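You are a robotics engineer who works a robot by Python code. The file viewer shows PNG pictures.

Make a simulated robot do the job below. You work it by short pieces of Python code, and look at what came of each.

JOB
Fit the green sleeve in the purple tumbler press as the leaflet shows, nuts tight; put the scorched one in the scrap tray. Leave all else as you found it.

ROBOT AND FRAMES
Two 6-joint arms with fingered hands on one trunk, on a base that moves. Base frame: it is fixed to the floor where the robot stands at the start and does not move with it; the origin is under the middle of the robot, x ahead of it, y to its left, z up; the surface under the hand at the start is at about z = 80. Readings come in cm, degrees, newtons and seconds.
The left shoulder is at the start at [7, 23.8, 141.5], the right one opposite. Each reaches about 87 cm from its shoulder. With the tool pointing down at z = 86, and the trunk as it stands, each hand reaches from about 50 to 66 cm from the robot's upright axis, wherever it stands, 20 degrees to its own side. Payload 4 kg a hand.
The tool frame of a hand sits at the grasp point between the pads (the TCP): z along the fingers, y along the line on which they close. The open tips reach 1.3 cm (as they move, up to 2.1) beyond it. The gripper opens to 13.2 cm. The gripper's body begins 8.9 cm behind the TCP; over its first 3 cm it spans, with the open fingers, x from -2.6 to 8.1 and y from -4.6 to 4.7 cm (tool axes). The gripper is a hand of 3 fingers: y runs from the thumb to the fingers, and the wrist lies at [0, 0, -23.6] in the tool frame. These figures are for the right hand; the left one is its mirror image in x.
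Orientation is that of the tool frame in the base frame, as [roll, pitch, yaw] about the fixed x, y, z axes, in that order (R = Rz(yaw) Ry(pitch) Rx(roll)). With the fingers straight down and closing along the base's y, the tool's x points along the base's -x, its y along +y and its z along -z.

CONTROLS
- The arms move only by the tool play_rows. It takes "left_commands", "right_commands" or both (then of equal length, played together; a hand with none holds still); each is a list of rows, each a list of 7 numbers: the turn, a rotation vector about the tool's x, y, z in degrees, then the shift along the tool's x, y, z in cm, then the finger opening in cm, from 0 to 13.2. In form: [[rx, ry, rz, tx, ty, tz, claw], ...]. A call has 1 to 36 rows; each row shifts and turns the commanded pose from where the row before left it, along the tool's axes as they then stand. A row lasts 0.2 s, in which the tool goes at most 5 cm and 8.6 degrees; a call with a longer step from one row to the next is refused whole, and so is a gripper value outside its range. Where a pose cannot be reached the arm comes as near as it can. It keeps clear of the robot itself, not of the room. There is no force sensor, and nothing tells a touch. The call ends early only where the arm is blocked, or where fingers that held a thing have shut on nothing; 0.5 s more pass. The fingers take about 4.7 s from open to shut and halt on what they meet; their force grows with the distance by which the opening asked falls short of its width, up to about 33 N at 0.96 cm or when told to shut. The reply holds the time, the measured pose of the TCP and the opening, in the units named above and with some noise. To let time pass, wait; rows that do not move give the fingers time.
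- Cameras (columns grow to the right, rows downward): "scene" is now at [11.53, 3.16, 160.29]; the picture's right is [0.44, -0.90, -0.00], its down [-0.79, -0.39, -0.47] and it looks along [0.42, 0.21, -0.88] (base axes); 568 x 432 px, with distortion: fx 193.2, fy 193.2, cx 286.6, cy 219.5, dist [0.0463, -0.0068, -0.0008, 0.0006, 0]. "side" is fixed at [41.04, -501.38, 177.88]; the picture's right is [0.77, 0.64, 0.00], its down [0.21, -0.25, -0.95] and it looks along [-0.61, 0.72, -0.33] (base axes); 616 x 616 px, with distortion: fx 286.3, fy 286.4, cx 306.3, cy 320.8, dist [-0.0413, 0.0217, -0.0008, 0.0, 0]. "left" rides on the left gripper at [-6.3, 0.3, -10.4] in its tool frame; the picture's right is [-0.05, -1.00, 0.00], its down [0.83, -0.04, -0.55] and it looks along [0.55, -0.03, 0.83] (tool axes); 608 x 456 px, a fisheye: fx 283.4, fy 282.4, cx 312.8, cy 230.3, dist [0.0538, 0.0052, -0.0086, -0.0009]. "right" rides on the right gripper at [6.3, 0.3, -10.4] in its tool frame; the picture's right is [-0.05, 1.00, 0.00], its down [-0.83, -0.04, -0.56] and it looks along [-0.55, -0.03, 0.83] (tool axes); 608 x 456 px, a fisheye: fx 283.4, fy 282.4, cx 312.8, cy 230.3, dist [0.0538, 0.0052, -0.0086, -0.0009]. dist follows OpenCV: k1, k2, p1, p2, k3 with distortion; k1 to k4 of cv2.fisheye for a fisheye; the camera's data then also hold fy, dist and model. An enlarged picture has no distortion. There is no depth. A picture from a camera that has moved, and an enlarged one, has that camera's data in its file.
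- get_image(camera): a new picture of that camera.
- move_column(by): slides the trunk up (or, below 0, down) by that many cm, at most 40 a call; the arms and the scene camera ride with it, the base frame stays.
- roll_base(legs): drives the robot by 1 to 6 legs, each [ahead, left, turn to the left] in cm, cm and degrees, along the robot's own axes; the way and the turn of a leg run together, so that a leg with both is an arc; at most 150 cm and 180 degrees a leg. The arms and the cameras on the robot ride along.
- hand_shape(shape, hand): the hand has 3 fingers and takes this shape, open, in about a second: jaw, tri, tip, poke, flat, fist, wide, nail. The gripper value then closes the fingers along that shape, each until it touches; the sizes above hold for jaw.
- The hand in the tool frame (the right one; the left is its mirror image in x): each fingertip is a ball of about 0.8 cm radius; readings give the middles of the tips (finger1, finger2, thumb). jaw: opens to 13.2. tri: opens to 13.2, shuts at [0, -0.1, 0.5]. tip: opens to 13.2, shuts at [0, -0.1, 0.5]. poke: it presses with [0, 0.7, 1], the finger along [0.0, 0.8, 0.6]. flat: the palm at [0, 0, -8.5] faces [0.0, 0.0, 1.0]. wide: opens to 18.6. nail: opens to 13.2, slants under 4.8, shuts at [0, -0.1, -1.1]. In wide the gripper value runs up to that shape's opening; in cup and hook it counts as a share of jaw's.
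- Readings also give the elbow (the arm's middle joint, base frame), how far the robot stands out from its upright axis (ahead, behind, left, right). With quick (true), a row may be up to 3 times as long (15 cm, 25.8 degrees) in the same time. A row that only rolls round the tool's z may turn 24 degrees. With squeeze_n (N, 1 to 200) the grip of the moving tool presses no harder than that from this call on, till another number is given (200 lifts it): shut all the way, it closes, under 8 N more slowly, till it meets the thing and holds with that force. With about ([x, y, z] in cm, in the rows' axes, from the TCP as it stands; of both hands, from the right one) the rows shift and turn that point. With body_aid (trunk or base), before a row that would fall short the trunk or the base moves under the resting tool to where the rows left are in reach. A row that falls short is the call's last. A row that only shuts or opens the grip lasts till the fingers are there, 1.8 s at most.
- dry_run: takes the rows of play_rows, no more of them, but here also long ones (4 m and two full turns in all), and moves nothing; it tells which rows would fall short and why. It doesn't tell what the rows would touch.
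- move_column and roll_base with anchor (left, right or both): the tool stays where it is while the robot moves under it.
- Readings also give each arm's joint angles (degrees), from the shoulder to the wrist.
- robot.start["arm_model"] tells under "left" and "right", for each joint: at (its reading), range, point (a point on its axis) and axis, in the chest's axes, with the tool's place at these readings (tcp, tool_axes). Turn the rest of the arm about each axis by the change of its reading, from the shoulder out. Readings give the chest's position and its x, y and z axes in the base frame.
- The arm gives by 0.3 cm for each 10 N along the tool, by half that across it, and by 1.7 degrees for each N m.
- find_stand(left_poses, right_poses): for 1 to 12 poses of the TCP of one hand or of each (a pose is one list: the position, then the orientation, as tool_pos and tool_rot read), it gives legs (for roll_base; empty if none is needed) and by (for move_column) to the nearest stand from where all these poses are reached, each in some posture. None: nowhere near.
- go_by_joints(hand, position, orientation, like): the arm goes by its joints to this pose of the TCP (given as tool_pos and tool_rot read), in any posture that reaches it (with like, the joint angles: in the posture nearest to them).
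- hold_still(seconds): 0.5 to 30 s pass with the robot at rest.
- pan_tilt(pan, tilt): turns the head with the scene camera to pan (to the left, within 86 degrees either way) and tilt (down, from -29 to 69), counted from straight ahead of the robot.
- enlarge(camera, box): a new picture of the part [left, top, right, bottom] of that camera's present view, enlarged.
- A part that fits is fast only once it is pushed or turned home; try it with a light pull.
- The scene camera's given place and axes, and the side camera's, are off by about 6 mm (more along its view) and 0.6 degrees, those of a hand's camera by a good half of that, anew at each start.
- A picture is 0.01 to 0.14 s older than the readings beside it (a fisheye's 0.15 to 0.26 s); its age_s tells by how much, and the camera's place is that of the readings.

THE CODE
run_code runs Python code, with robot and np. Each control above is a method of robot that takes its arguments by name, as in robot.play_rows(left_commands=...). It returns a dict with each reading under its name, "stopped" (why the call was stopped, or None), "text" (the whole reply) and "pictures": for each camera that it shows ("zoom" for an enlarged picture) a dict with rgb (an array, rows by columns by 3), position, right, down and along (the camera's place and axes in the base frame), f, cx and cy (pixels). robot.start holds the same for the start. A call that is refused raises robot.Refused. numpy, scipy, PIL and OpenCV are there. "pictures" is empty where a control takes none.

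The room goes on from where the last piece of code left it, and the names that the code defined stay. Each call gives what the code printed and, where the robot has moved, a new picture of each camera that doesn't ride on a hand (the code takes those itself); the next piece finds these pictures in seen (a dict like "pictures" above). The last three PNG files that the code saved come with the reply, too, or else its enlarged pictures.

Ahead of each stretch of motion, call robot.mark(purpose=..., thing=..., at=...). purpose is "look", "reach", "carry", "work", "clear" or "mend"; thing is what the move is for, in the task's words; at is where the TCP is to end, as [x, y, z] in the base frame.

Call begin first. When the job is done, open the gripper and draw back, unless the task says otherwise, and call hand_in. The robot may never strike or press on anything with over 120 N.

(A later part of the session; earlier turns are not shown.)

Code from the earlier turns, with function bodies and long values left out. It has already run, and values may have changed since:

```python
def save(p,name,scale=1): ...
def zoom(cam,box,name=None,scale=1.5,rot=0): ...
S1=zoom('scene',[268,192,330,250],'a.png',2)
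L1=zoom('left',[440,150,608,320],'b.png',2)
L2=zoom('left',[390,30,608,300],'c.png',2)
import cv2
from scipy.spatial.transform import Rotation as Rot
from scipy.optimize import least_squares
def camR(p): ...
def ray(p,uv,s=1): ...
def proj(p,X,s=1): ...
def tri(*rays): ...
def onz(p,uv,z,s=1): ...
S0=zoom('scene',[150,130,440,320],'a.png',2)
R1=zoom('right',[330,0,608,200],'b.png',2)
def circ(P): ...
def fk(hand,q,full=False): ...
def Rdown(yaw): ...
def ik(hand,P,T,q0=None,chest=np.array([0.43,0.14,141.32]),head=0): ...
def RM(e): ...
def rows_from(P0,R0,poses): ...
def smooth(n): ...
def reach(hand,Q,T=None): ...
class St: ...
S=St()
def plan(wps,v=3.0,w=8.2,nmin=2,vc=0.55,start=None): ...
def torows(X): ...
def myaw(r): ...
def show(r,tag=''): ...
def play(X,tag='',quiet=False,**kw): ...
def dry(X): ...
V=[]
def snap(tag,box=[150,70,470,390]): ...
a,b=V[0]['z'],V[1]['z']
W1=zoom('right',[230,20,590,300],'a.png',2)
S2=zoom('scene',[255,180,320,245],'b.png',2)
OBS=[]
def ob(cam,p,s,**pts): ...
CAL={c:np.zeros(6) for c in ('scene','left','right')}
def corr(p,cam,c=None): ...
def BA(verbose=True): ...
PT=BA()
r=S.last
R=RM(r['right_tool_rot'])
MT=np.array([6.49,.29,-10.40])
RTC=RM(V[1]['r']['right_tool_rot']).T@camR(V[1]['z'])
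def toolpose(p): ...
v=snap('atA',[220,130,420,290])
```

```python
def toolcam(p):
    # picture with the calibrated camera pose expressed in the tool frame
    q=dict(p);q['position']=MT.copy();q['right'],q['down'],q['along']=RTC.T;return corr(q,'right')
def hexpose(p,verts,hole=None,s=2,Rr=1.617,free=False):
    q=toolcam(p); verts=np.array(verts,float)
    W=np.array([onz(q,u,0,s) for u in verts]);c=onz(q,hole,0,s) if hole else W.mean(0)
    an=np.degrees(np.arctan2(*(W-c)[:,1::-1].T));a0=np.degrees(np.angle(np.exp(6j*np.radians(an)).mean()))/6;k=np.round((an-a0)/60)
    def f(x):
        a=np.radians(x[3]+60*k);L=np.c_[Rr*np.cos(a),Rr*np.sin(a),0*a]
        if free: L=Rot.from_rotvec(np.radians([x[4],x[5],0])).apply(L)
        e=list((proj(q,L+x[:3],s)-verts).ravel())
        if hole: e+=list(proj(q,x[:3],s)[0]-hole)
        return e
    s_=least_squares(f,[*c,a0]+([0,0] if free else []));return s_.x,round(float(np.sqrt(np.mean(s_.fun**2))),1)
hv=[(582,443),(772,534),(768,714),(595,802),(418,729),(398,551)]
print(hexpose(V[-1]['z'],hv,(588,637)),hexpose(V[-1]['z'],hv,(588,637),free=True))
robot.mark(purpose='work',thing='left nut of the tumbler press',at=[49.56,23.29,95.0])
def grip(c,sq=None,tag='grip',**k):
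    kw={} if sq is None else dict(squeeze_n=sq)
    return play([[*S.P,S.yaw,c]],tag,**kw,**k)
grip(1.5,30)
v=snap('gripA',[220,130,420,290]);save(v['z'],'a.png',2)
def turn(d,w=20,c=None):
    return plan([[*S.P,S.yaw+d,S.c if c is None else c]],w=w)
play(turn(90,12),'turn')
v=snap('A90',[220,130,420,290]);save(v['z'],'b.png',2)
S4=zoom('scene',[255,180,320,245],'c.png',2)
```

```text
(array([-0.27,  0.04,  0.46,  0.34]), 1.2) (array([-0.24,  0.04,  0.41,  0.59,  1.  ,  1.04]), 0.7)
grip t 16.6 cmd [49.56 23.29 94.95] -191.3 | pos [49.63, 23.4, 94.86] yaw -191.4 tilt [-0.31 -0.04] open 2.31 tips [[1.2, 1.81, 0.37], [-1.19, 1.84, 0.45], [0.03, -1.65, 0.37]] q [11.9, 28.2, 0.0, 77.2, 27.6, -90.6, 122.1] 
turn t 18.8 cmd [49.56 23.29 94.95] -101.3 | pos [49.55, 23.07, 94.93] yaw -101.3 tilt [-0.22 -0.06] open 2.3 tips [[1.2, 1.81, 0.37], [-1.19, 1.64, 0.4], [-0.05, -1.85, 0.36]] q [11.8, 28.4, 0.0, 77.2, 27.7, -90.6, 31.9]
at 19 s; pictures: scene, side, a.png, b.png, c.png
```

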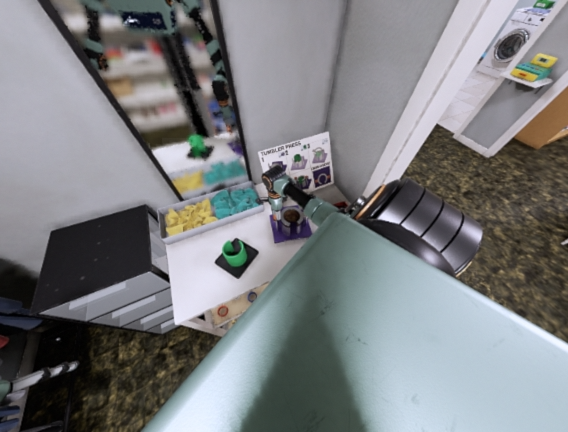

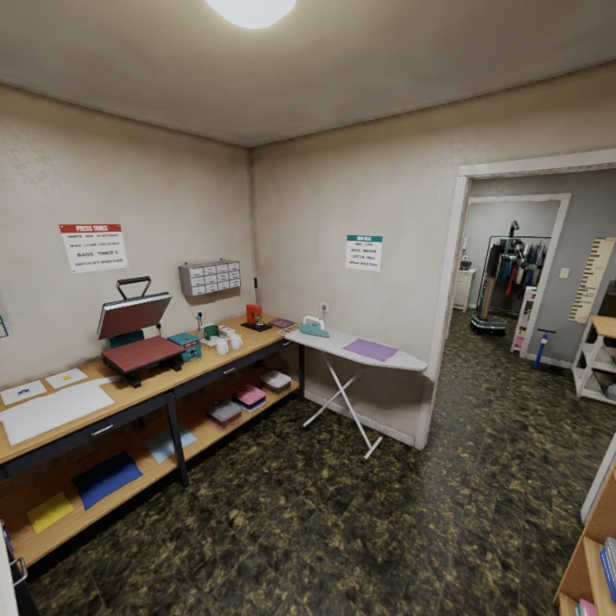

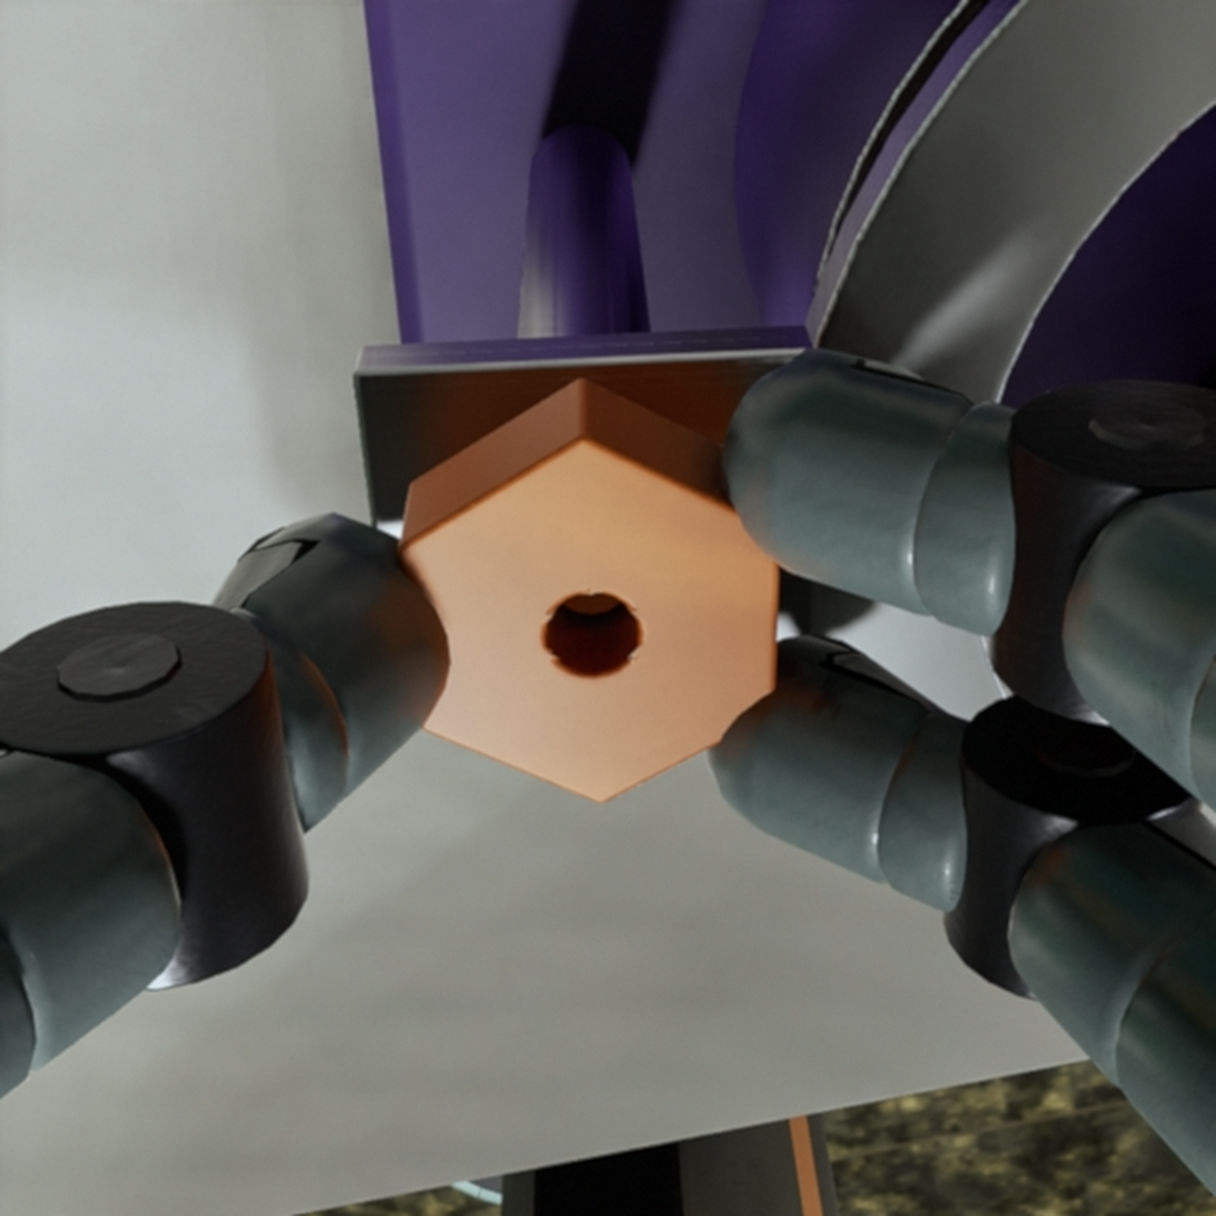

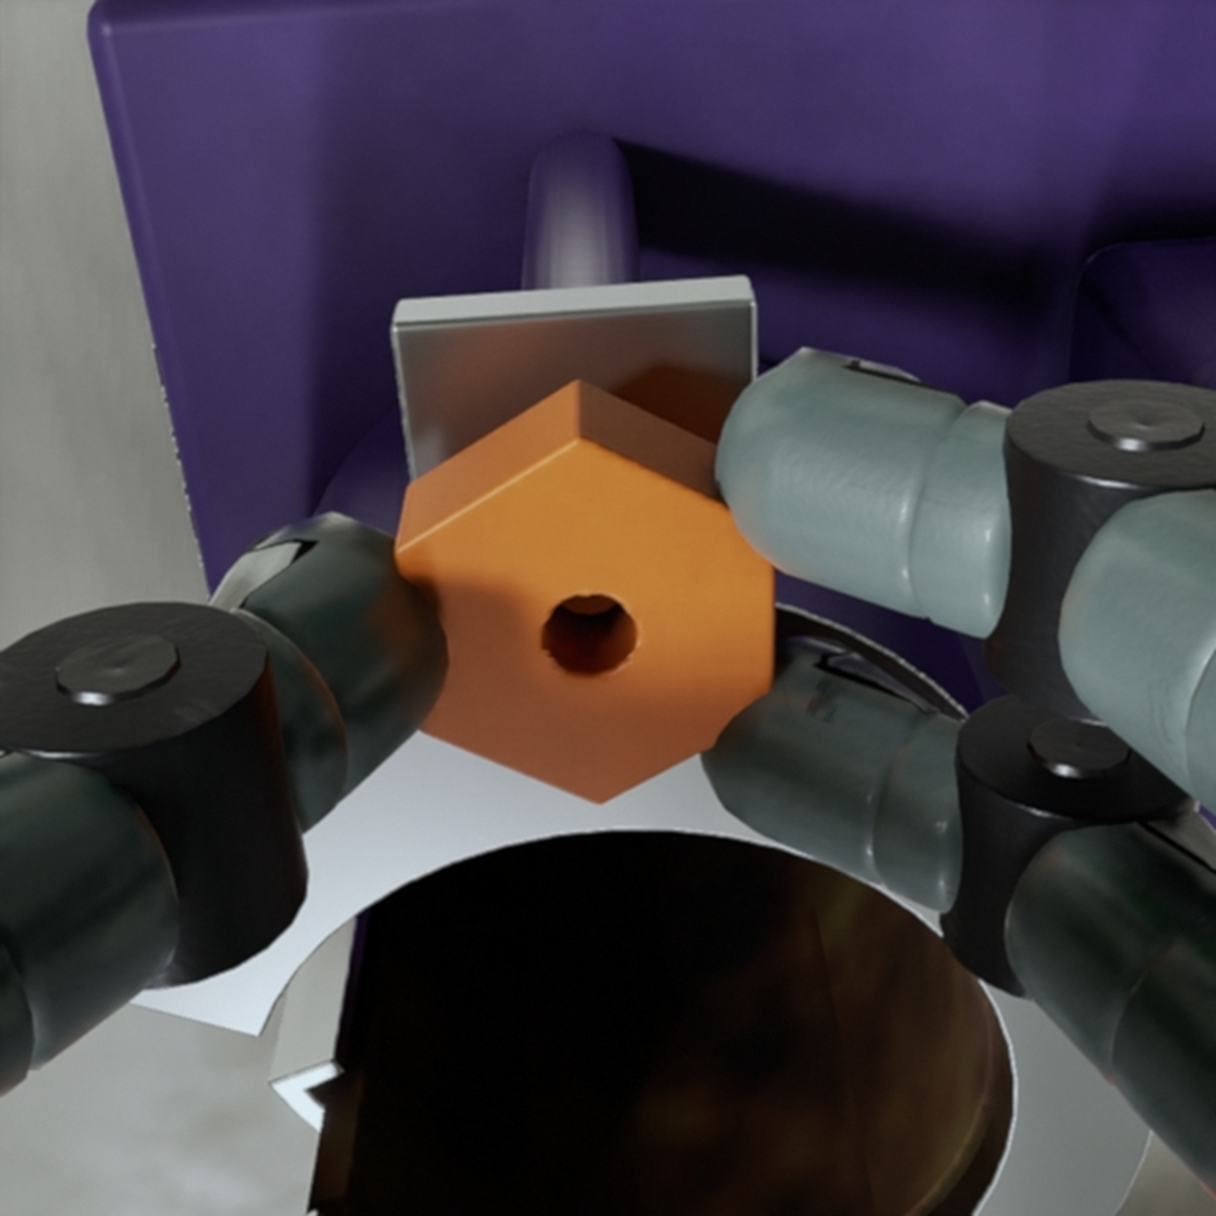

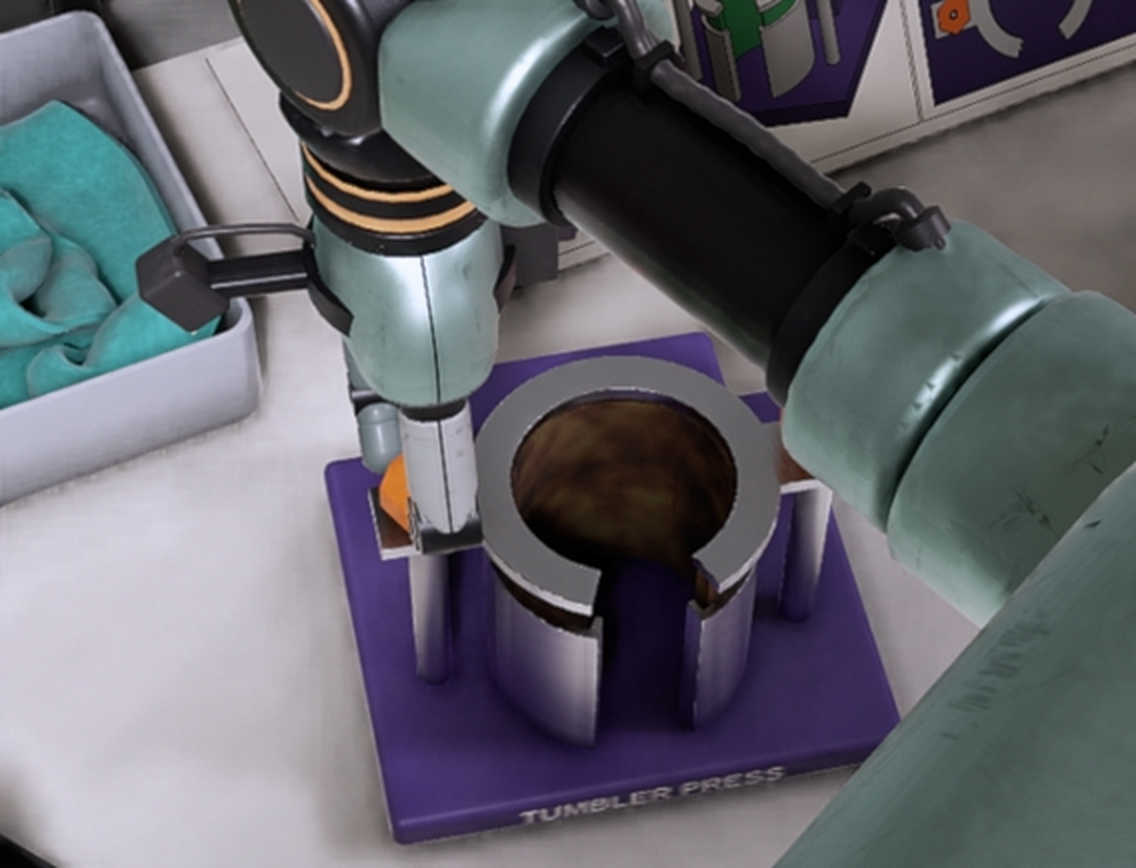

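```python
play(turn(192,22),'turn')
v=snap('A282',[220,130,420,290]);save(v['z'],'a.png',2)
W2=zoom('right',[150,20,470,340],'b.png',2); v['w']=W2
print(v['z']['f'],v['z']['cx'],v['z']['cy'],[ (x['tag'],toolpose(x['z'])[0]) for x in V])
```

```text
turn t 21.5 cmd [49.56 23.29 94.95] 90.7 | pos [49.69, 23.28, 94.82] yaw 91.0 tilt [-0.1  0.1] open 2.24 tips [[1.2, 1.81, 0.37], [-1.19, 1.64, 0.4], [-0.05, -1.85, 0.36]] q [11.9, 28.4, 0.0, 77.1, 27.8, -90.5, -160.3] 
800.5 280.2 368.4 [('way1', array([ 51.28,  33.57, 103.09])), ('aboveA', array([49.13, 23.18, 99.63])), ('atA', array([49.38, 23.28, 94.94])), ('gripA', array([49.41, 23.4 , 94.69])), ('A90', array([49.49, 23.03, 94.78])), ('A282', array([49.71, 23.36, 94.96]))]
at 21 s; pictures: scene, side, a.png, b.png
```

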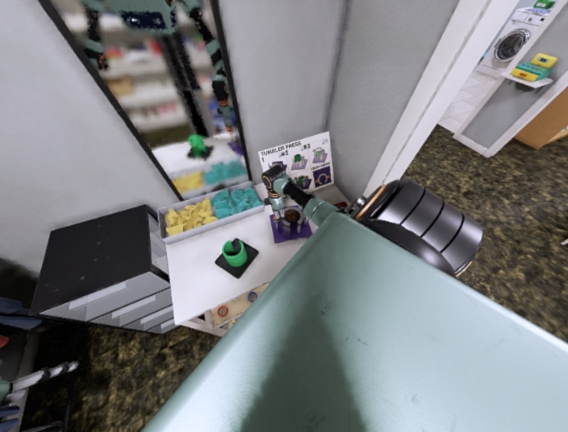

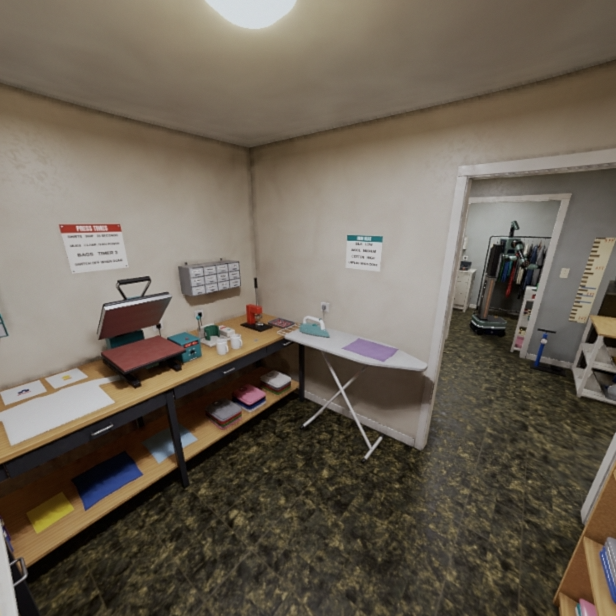

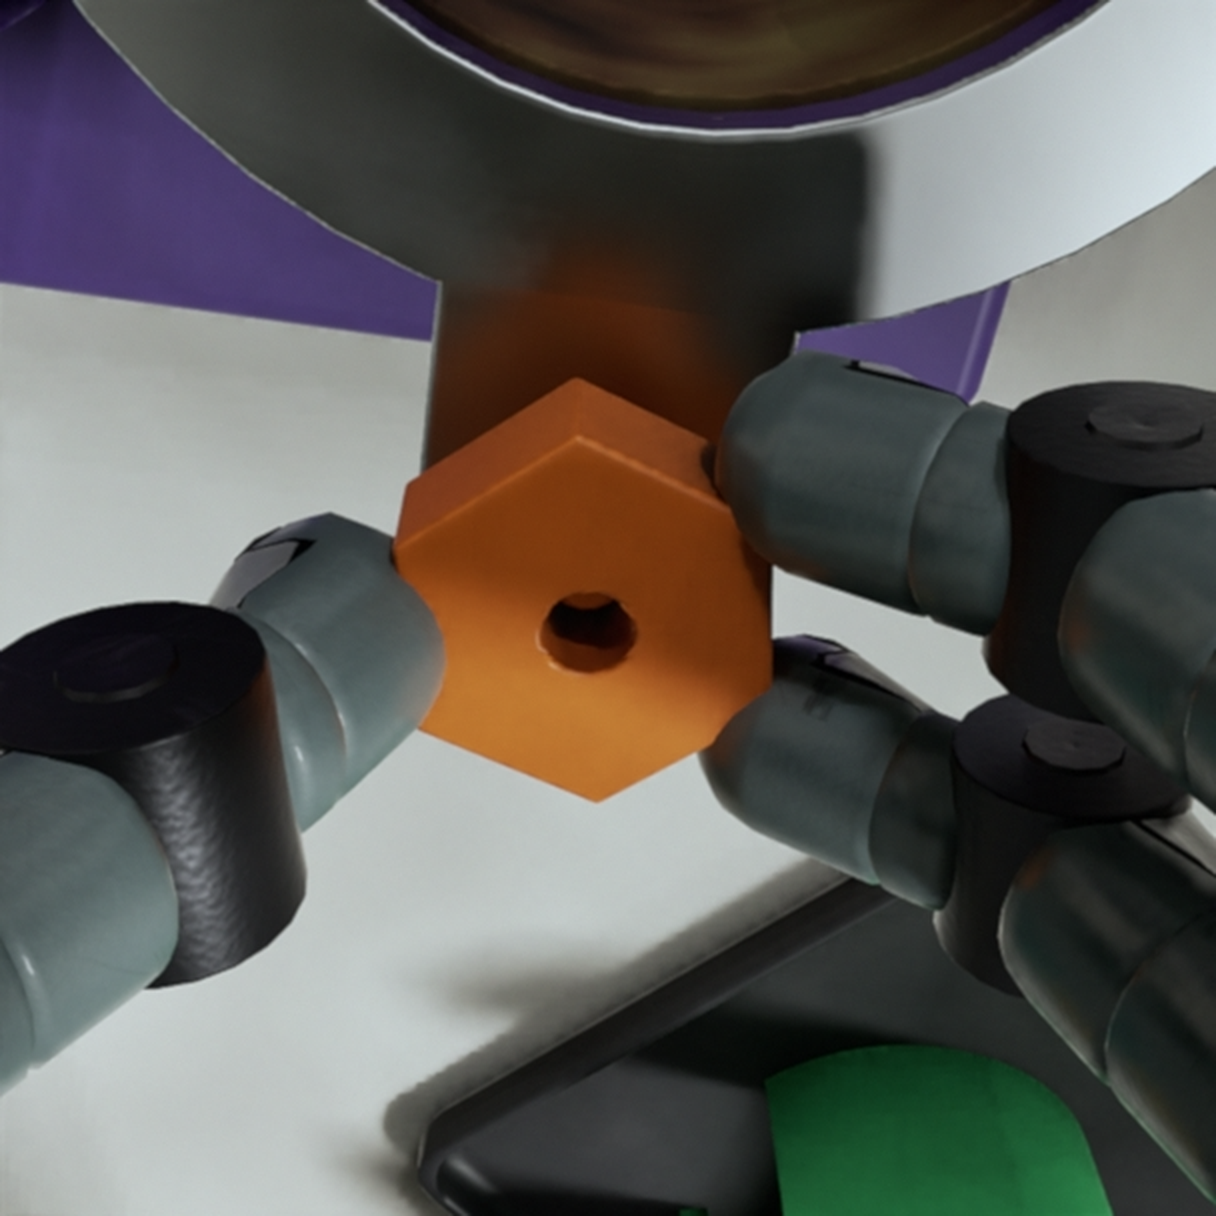

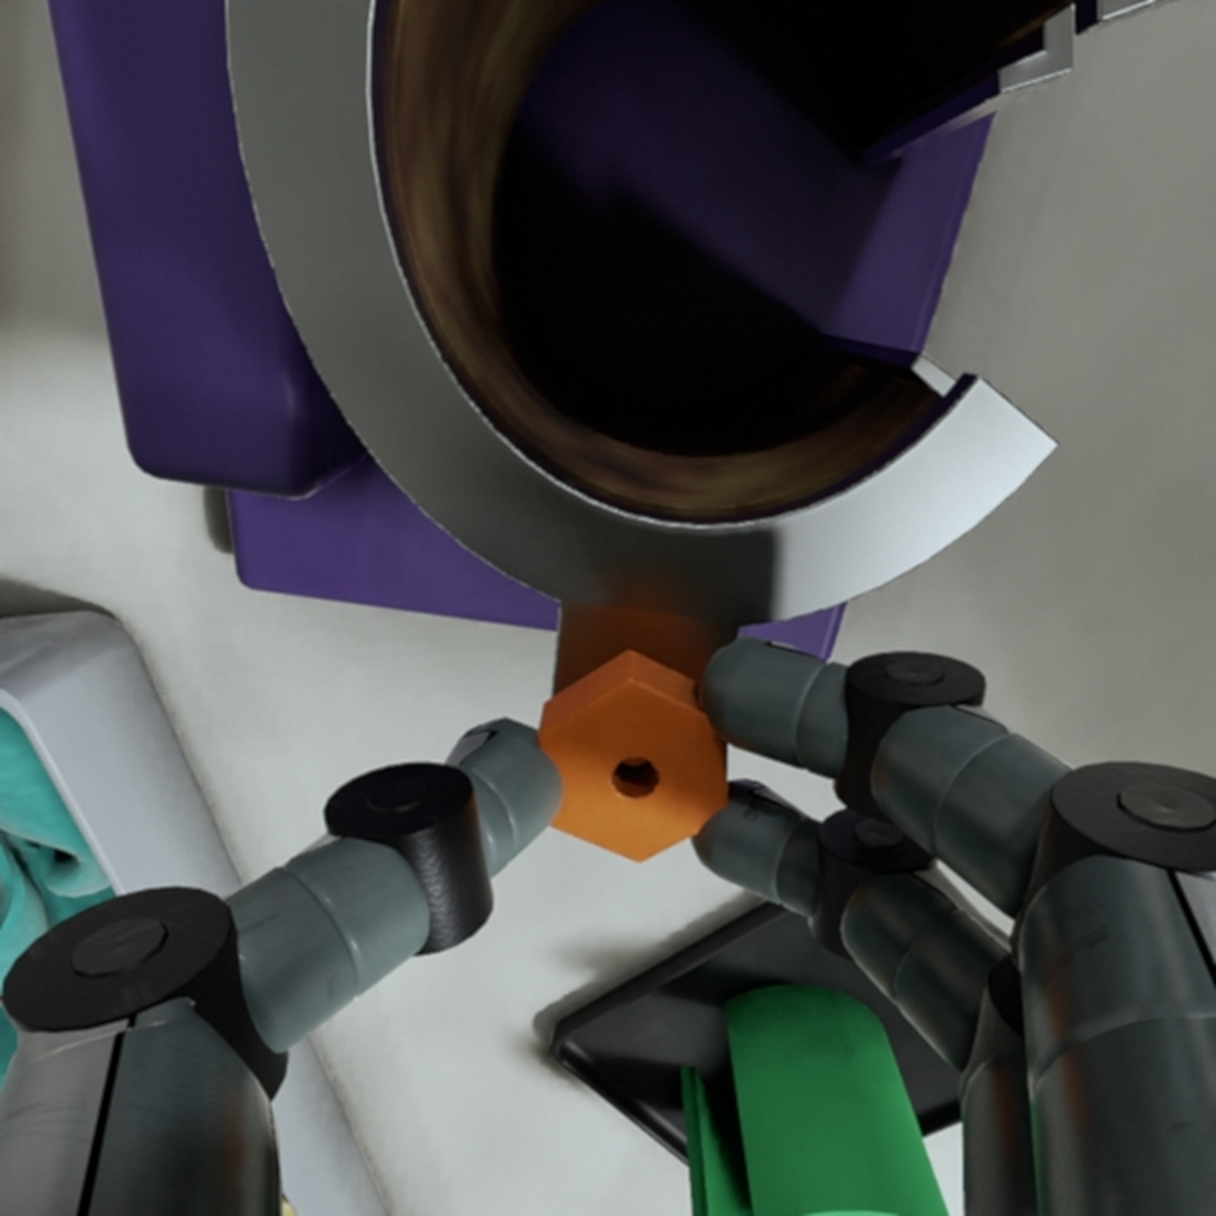

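```python
MT=np.array([6.3,.3,-10.4])
RTC=Rot.from_matrix([RM(v['r']['right_tool_rot']).T@camR(v['z']) for v in V]).mean().as_matrix()
RO=[]
def rob(i,p=None,s=2,**pts):
    i=i%len(V)
    for k,uv in pts.items(): RO.append((i,V[i]['z'] if p is None else p,k,uv,s))
rob(0,A=(639,735),B=(634,1028),ltb=(690,646),ltf=(592,645),lo=(483,810),li=(520,823),ri=(531,888),ro=(494,902),tFR=(487,1113))
rob(1,A=(620,404),ltb=(526,301),ltf=(537,441),ltbi=(715,298))
rob(1,W1,B=(634,912),tFR=(935,974))
rob(2,A=(588,637),ltb=(353,377),ltbi=(810,357),ltf=(388,674),ltfi=(800,659))
rob(4,ltf=(392,325),ltb=(756,300),lo=(130,1002),li=(260,1036));RO.pop(-2)
rob(5,ltbi=(440,282),ltfi=(797,334))
rob(5,W2,li=(976,374),lo=(1058,444))
def BA2(verbose=True):
    names=sorted({o[2] for o in RO});vs=sorted({o[0] for o in RO})
    X0=np.array([tri(*[ray(o[1],o[3],o[4]) for o in RO if o[2]==n])[0] if sum(o[2]==n for o in RO)>1 else PT[n] for n in names])
    TP=[(toolpose(V[i]['z'])[0]+V[i]['r']['right_tool_pos'])/2 for i in vs];TR=[toolpose(V[i]['z'])[1] for i in vs]
    pre=[(vs.index(o[0]),camR(o[1]).T@ray(o[1],o[3],o[4])[1],names.index(o[2])) for o in RO]
    nv=len(vs)
    def f(x):
        c=x[:6];D=x[6:6+6*nv].reshape(-1,6);X=x[6+6*nv:].reshape(-1,3);out=[]
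        Rc=RTC@Rot.from_rotvec(np.radians(c[3:])).as_matrix();m=MT+RTC@c[:3]
        Rv=[R@q for R,q in zip(TR,Rot.from_rotvec(np.radians(D[:,3:])).as_matrix())]
        for j,d,k in pre:
            w=X[k]-(TP[j]+D[j,:3]+Rv[j]@m);out+=list(np.cross(w,Rv[j]@Rc@d)/(0.012+0.001*np.linalg.norm(w)))
        out+=list(c[:3]/.25)+list(c[3:]/.3)+list((D[:,:3]/.08).ravel())+list((D[:,3:]/.12).ravel())
        out+=list(((X-X0)/5).ravel())
        return np.array(out)
    s=least_squares(f,np.r_[np.zeros(6+6*nv),X0.ravel()],loss='soft_l1')
    CAL['right']=s.x[:6];P=dict(zip(names,s.x[6+6*nv:].reshape(-1,3)))
    if verbose:
        print(s.x[:6],MT+RTC@s.x[:3]);print(P)
        for j,i in enumerate(vs): print(V[i]['tag'],V[i]['P'],TP[j]+s.x[6+6*j:9+6*j],s.x[6+6*j:12+6*j])
        print([(o[0],o[2],round(float(np.linalg.norm(e)),1)) for o,e in zip(RO,s.fun[:3*len(RO)].reshape(-1,3)) if np.linalg.norm(e)>1.2])
    return P
P2=BA2()
print(hexpose(V[2]['z'],hv,(588,637)),hexpose(V[2]['z'],hv,(588,637),free=True))
```

```text
[ 0.    0.17  0.13 -0.12 -0.23 -0.17] [  6.09   0.29 -10.39]
{'A': array([49.62, 23.18, 94.91]), 'B': array([46.75,  8.8 , 94.88]), 'li': array([44.87, 18.25, 93.02]), 'lo': array([43.54, 19.16, 92.97]), 'ltb': array([51.36, 24.66, 93.06]), 'ltbi': array([50.61, 21.11, 93.07]), 'ltf': array([48.61, 25.23, 93.09]), 'ltfi': array([47.83, 21.64, 93.  ]), 'ri': array([44.26, 15.32, 93.22]), 'ro': array([42.8 , 14.92, 93.3 ]), 'tFR': array([ 29.46, -24.23,  80.3 ])}
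way1 [ 51.59  33.95 103.07] [ 51.28  33.64 103.12] [ 0.01 -0.02  0.02  0.03 -0.04 -0.08]
aboveA [49.5 23.5 99.5] [49.24 23.16 99.73] [ 0.03  0.02  0.04  0.02  0.03 -0.02]
atA [49.56 23.29 94.95] [49.59 23.31 94.87] [ 0.03 -0.02 -0.01 -0.01 -0.   -0.01]
A90 [49.56 23.29 94.95] [49.49 23.12 94.83] [-0.04 -0.02 -0.04 -0.01  0.02  0.14]
A282 [49.56 23.29 94.95] [49.67 23.27 94.89] [-0.04  0.04 -0.01  0.01 -0.01 -0.01]
[(0, 'li', 5.9), (4, 'ltb', 2.3), (4, 'li', 1.6)]
(array([-0.19,  0.13,  0.4 ,  0.2 ]), 1.2) (array([-0.16,  0.13,  0.35,  0.45,  0.99,  1.05]), 0.7)
at 21 s; pictures: none, as the robot has not moved
```

```python
RO[:]=[o for o in RO if (o[0],o[2])!=(0,'li')]
P2=BA2()
def regrip(d,dz=0,c=1.5,op=4.0,sq=None):
    X=[[*S.P,S.yaw,op]]+list(plan([[*S.P,S.yaw+d,op]],w=23.2,start=[*S.P,S.yaw,op]))
    Q=S.P+[0,0,dz]
    if dz: X.append([*Q,S.yaw+d,op-.5])
    X.append([*Q,S.yaw+d,c])
    return play(X,'regrip',**({} if sq is None else dict(squeeze_n=sq)))
NB=[220,130,420,290]
regrip(-300,sq=20)
v=snap('A_re1',NB);save(v['z'],'a.png',2)
S5=zoom('scene',[258,192,298,232],'b.png',2)
```

```text
[ 0.01  0.17  0.12 -0.07 -0.28 -0.15] [  6.09   0.3  -10.39]
{'A': array([49.58, 23.18, 94.83]), 'B': array([46.65,  8.65, 94.71]), 'li': array([44.92, 18.25, 93.1 ]), 'lo': array([43.51, 19.17, 92.88]), 'ltb': array([51.35, 24.66, 93.  ]), 'ltbi': array([50.62, 21.1 , 93.09]), 'ltf': array([48.58, 25.23, 93.03]), 'ltfi': array([47.85, 21.63, 93.02]), 'ri': array([44.22, 15.38, 93.18]), 'ro': array([42.75, 14.98, 93.26]), 'tFR': array([ 29.01, -25.01,  79.74])}
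way1 [ 51.59  33.95 103.07] [ 51.27  33.66 103.1 ] [-0.   -0.   -0.    0.03 -0.01 -0.  ]
aboveA [49.5 23.5 99.5] [49.23 23.15 99.73] [ 0.02  0.01  0.04  0.03  0.03 -0.02]
atA [49.56 23.29 94.95] [49.58 23.3  94.87] [ 0.03 -0.03 -0.02 -0.01 -0.01 -0.  ]
A90 [49.56 23.29 94.95] [49.5  23.11 94.86] [-0.03 -0.02 -0.   -0.   -0.01  0.03]
A282 [49.56 23.29 94.95] [49.69 23.28 94.89] [-0.02  0.05 -0.01  0.   -0.01 -0.  ]
[(4, 'ltb', 1.5)]
regrip t 26.9 cmd [49.56 23.29 94.95] -209.3 | pos [49.66, 23.41, 94.82] yaw -209.3 tilt [-0.13  0.19] open 2.5 tips [[1.2, 1.81, 0.37], [-1.19, 1.9, 0.43], [-0.05, -1.85, 0.36]] q [11.9, 28.4, 0.0, 77.0, 28.0, -90.3, 139.9]
at 27 s; pictures: scene, side, a.png, b.png
```

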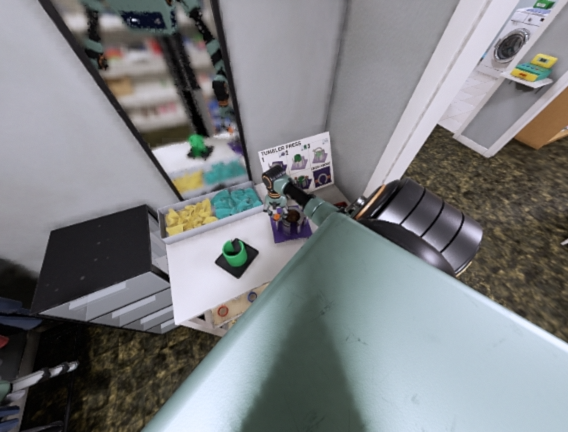

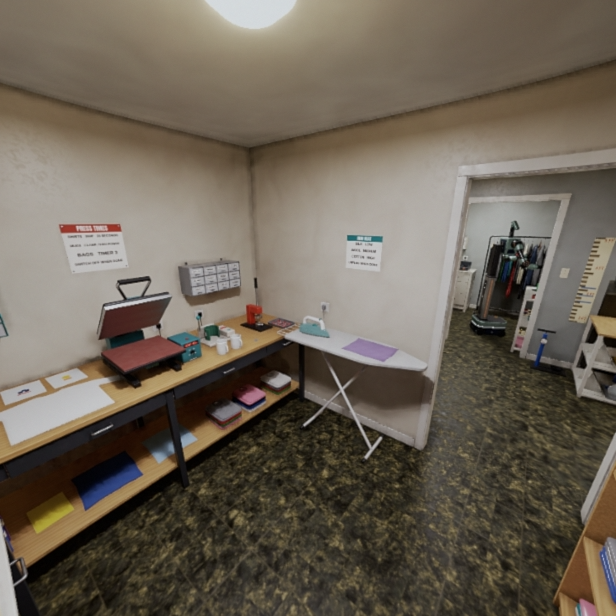

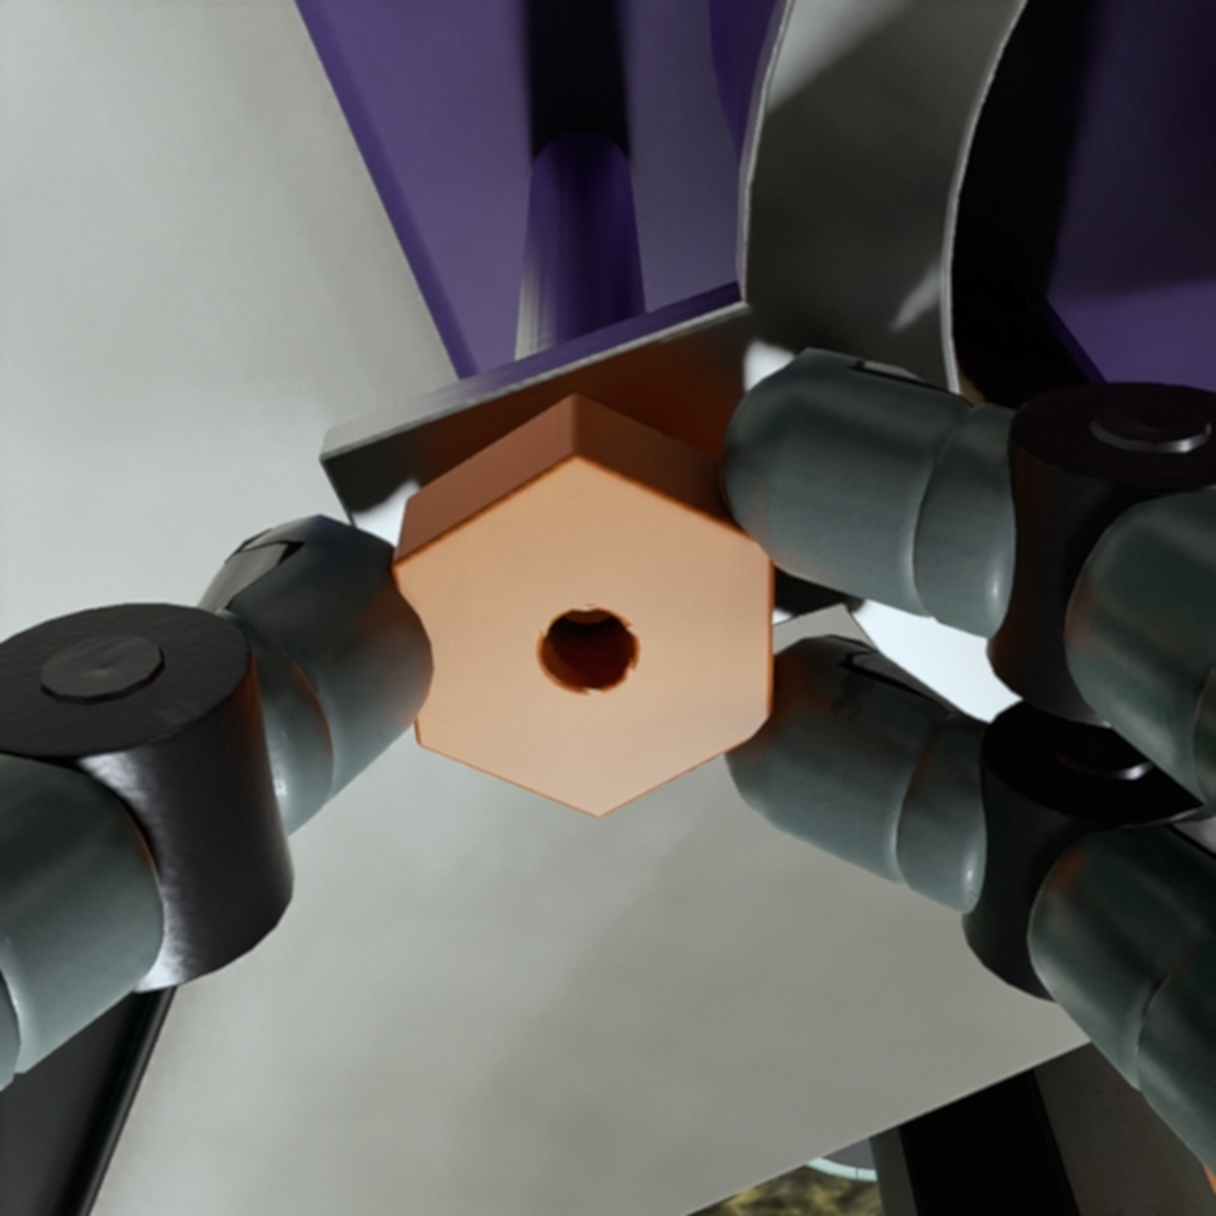

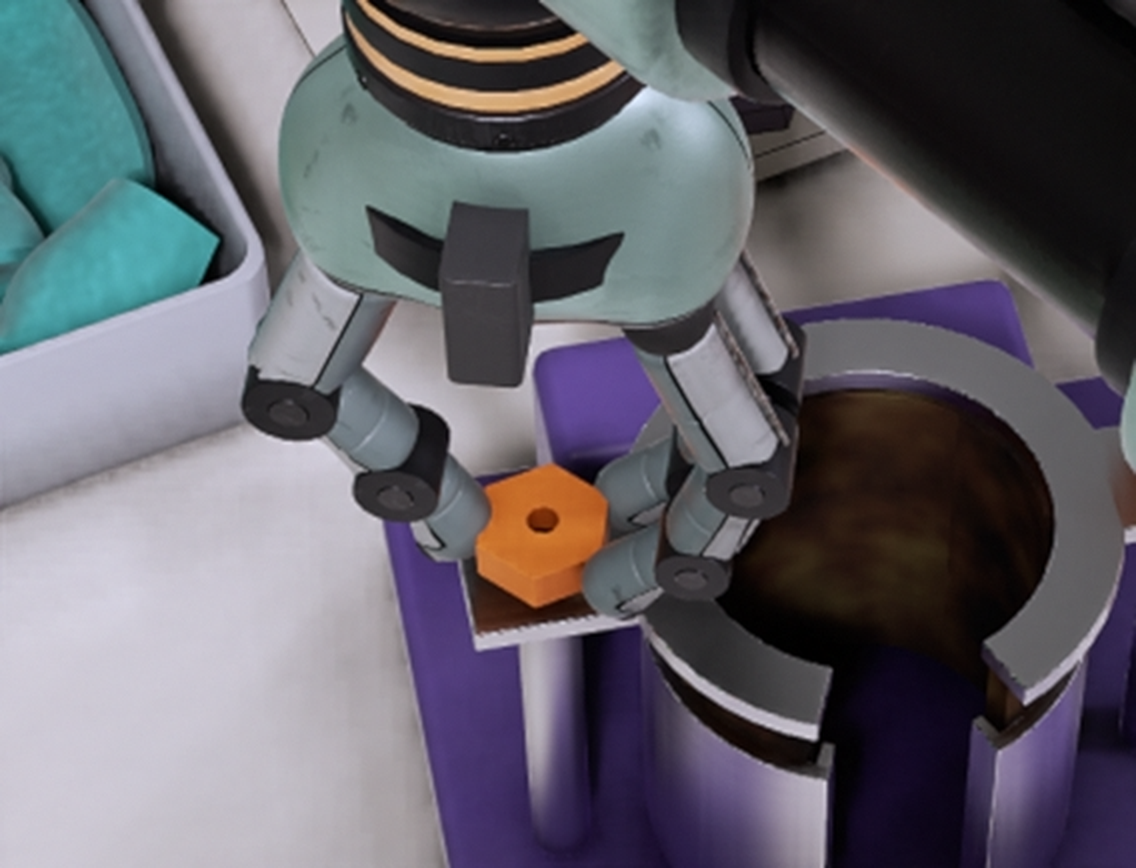

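```python
def stroke(d,dz,w=23.2):
    X=plan([[*S.P,S.yaw+d,S.c]],w=w)
    Y=X.copy();Y[:,2]+=dz*(X[:,3]-S.yaw)/d
    try: return play(Y,'stroke')
    except robot.Refused as e:
        print('refused',str(e)[:200])
        X=np.vstack([X,X[-1]+[0,0,dz,0,0]]);return play(X,'stroke')
stroke(300,0.35)
v=snap('A582',NB);save(v['z'],'a.png',2)
```

```text
stroke t 30.3 cmd [49.56 23.29 95.3 ] 90.7 | pos [49.73, 23.21, 94.92] yaw 90.5 tilt [-0.2 -0. ] open 2.36 tips [[1.18, 1.84, 0.45], [-1.26, 1.82, 0.37], [-0.05, -1.85, 0.36]] q [11.8, 28.6, 0.0, 77.6, 27.9, -90.9, -159.6]
at 30 s; pictures: scene, side, a.png
```

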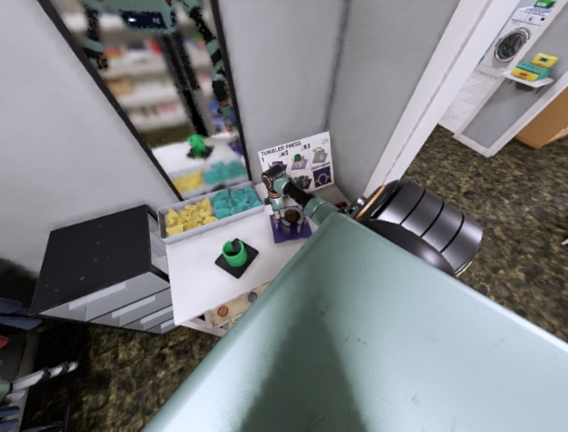

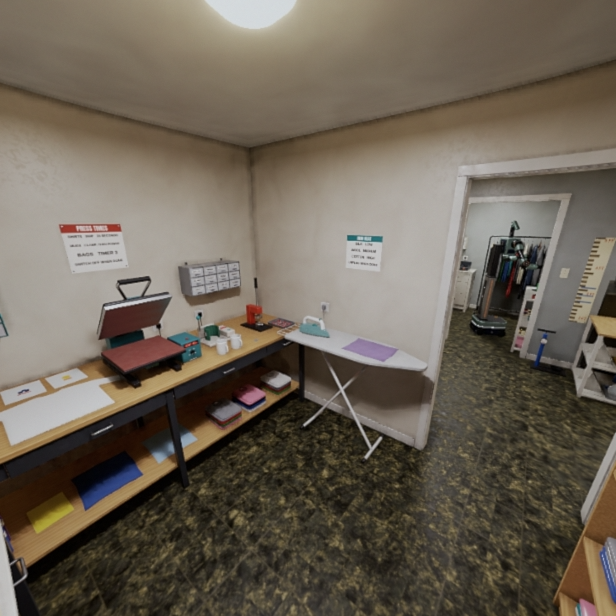

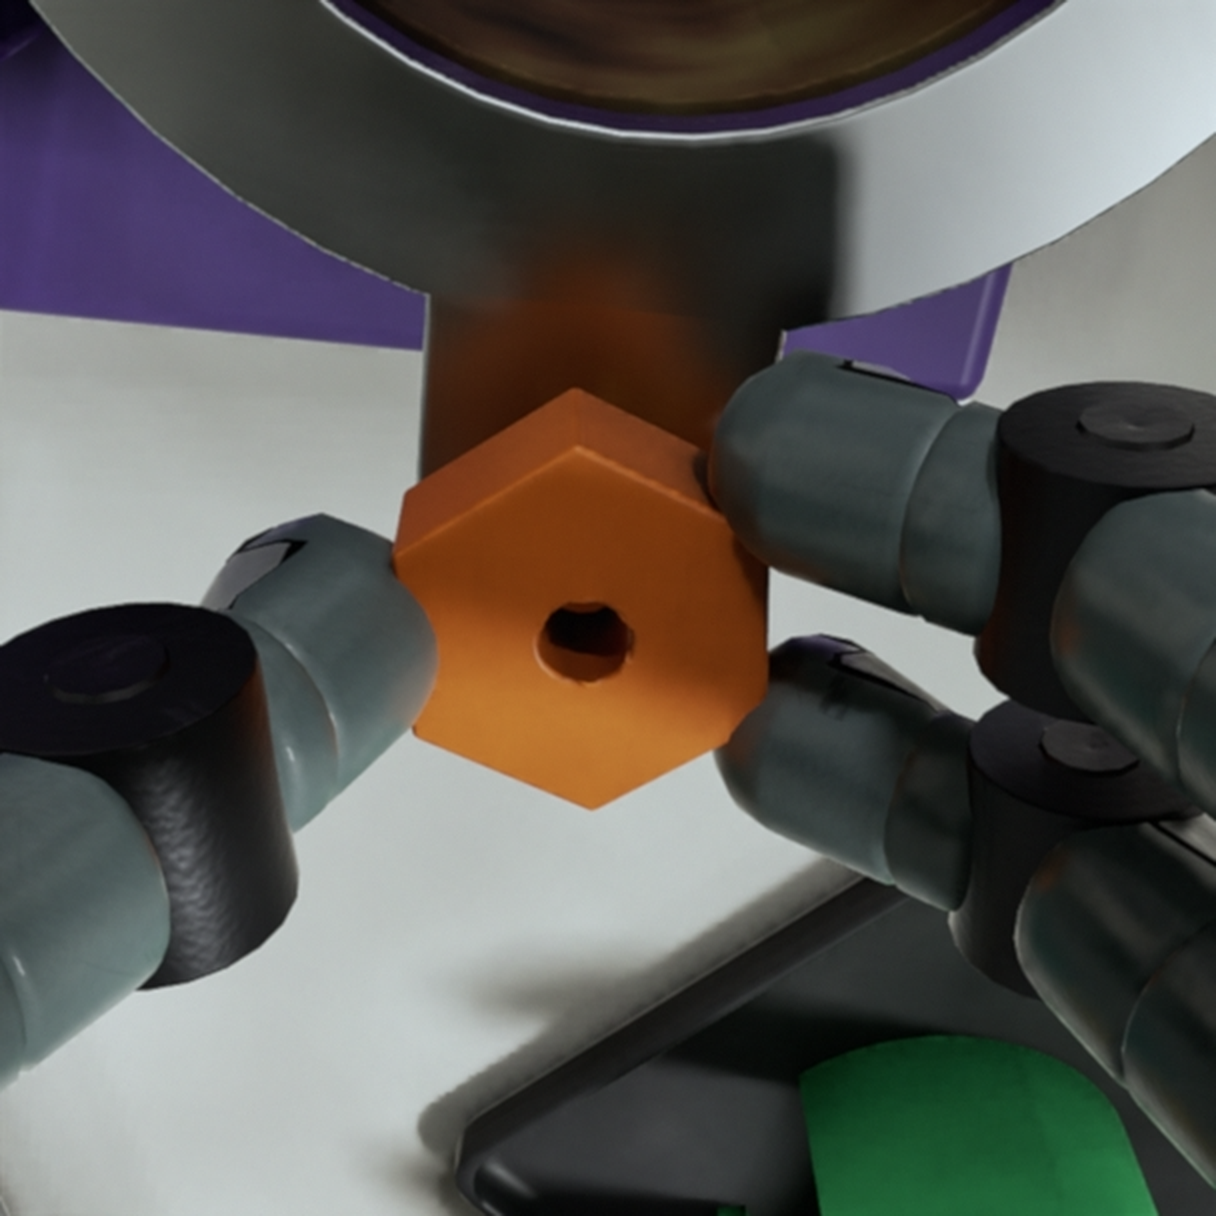

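```python
import time
def gray2(p): return cv2.resize(p['rgb'],None,fx=2,fy=2,interpolation=cv2.INTER_CUBIC)
def match(ref,cur,uv,h=30,s=60):
    u,v=uv;T=ref[v-h:v+h,u-h:u+h];I=cur[v-h-s:v+h+s,u-h-s:u+h+s]
    M=cv2.matchTemplate(I,T,cv2.TM_CCOEFF_NORMED);_,m,_,l=cv2.minMaxLoc(M);return np.array(l)-s,round(m,2)
REF=gray2(V[-1]['z']);RP=[(593,808),(428,293),(783,331)]
def rise(p):
    c=gray2(p);m=[match(REF,c,u) for u in RP]
    return round((m[0][0][1]-(m[1][0][1]+m[2][0][1])/2)/60,3),[(a.tolist(),b) for a,b in m]
print(rise(V[5]['z']))
turned=582;hprev=0
def cycle(zg,lift=0.3):
    X=[[*S.P[:2],S.P[2]-.1,S.yaw,S.c],[*S.P[:2],S.P[2]-.1,S.yaw,4.0]][1:]
    X=[[*S.P,S.yaw,4.0]]
    Y=plan([[*S.P,S.yaw-300,4.0]],w=23.2,start=X[0]);Y[:,2]+=(zg-S.P[2])*(Y[:,3]-S.yaw)/-300
    X=X+list(Y)+[[*Y[-1,:4],1.5]]
    play(X,quiet=True)
    stroke(300,lift);time.sleep(.4)
for i in range(2):
    cycle(94.8+turned/3600);turned+=300
    v=snap('A%d'%turned,NB);h,m=rise(v['z']);print(turned,h,m)
    save(v['z'],'a%d.png'%i,1.5)
    d=h-hprev;hprev=h
    if d>.18: break
```

```text
(np.float64(-0.033), [([5, -8], 1.0), ([11, -14], 0.98), ([13, 2], 0.98)])
stroke t 39.3 cmd [49.56 23.29 95.26] 90.7 | pos [49.67, 23.27, 94.94] yaw 90.8 tilt [-0.2 -0. ] open 2.29 tips [[1.18, 1.8, 0.44], [-1.17, 1.75, 0.54], [-0.08, -1.9, 0.3]] q [11.9, 28.4, 0.0, 77.4, 27.8, -90.7, -160.0] 
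882 0.125 [([-5, 2], 1.0), ([10, -16], 0.98), ([7, 5], 0.92)]
stroke t 48.6 cmd [49.56 23.29 95.34] 90.7 | pos [49.67, 23.36, 94.99] yaw 90.9 tilt [0. 0.] open 2.34 tips [[1.18, 1.8, 0.44], [-1.2, 1.64, 0.5], [-0.08, -1.9, 0.3]] q [11.6, 28.6, 0.0, 77.8, 27.9, -90.7, -159.9] 
1182 0.233 [([-10, 5], 1.0), ([-10, -8], 0.99), ([-9, -10], 0.97)]
at 49 s; pictures: scene, side, a0.png, a1.png
```

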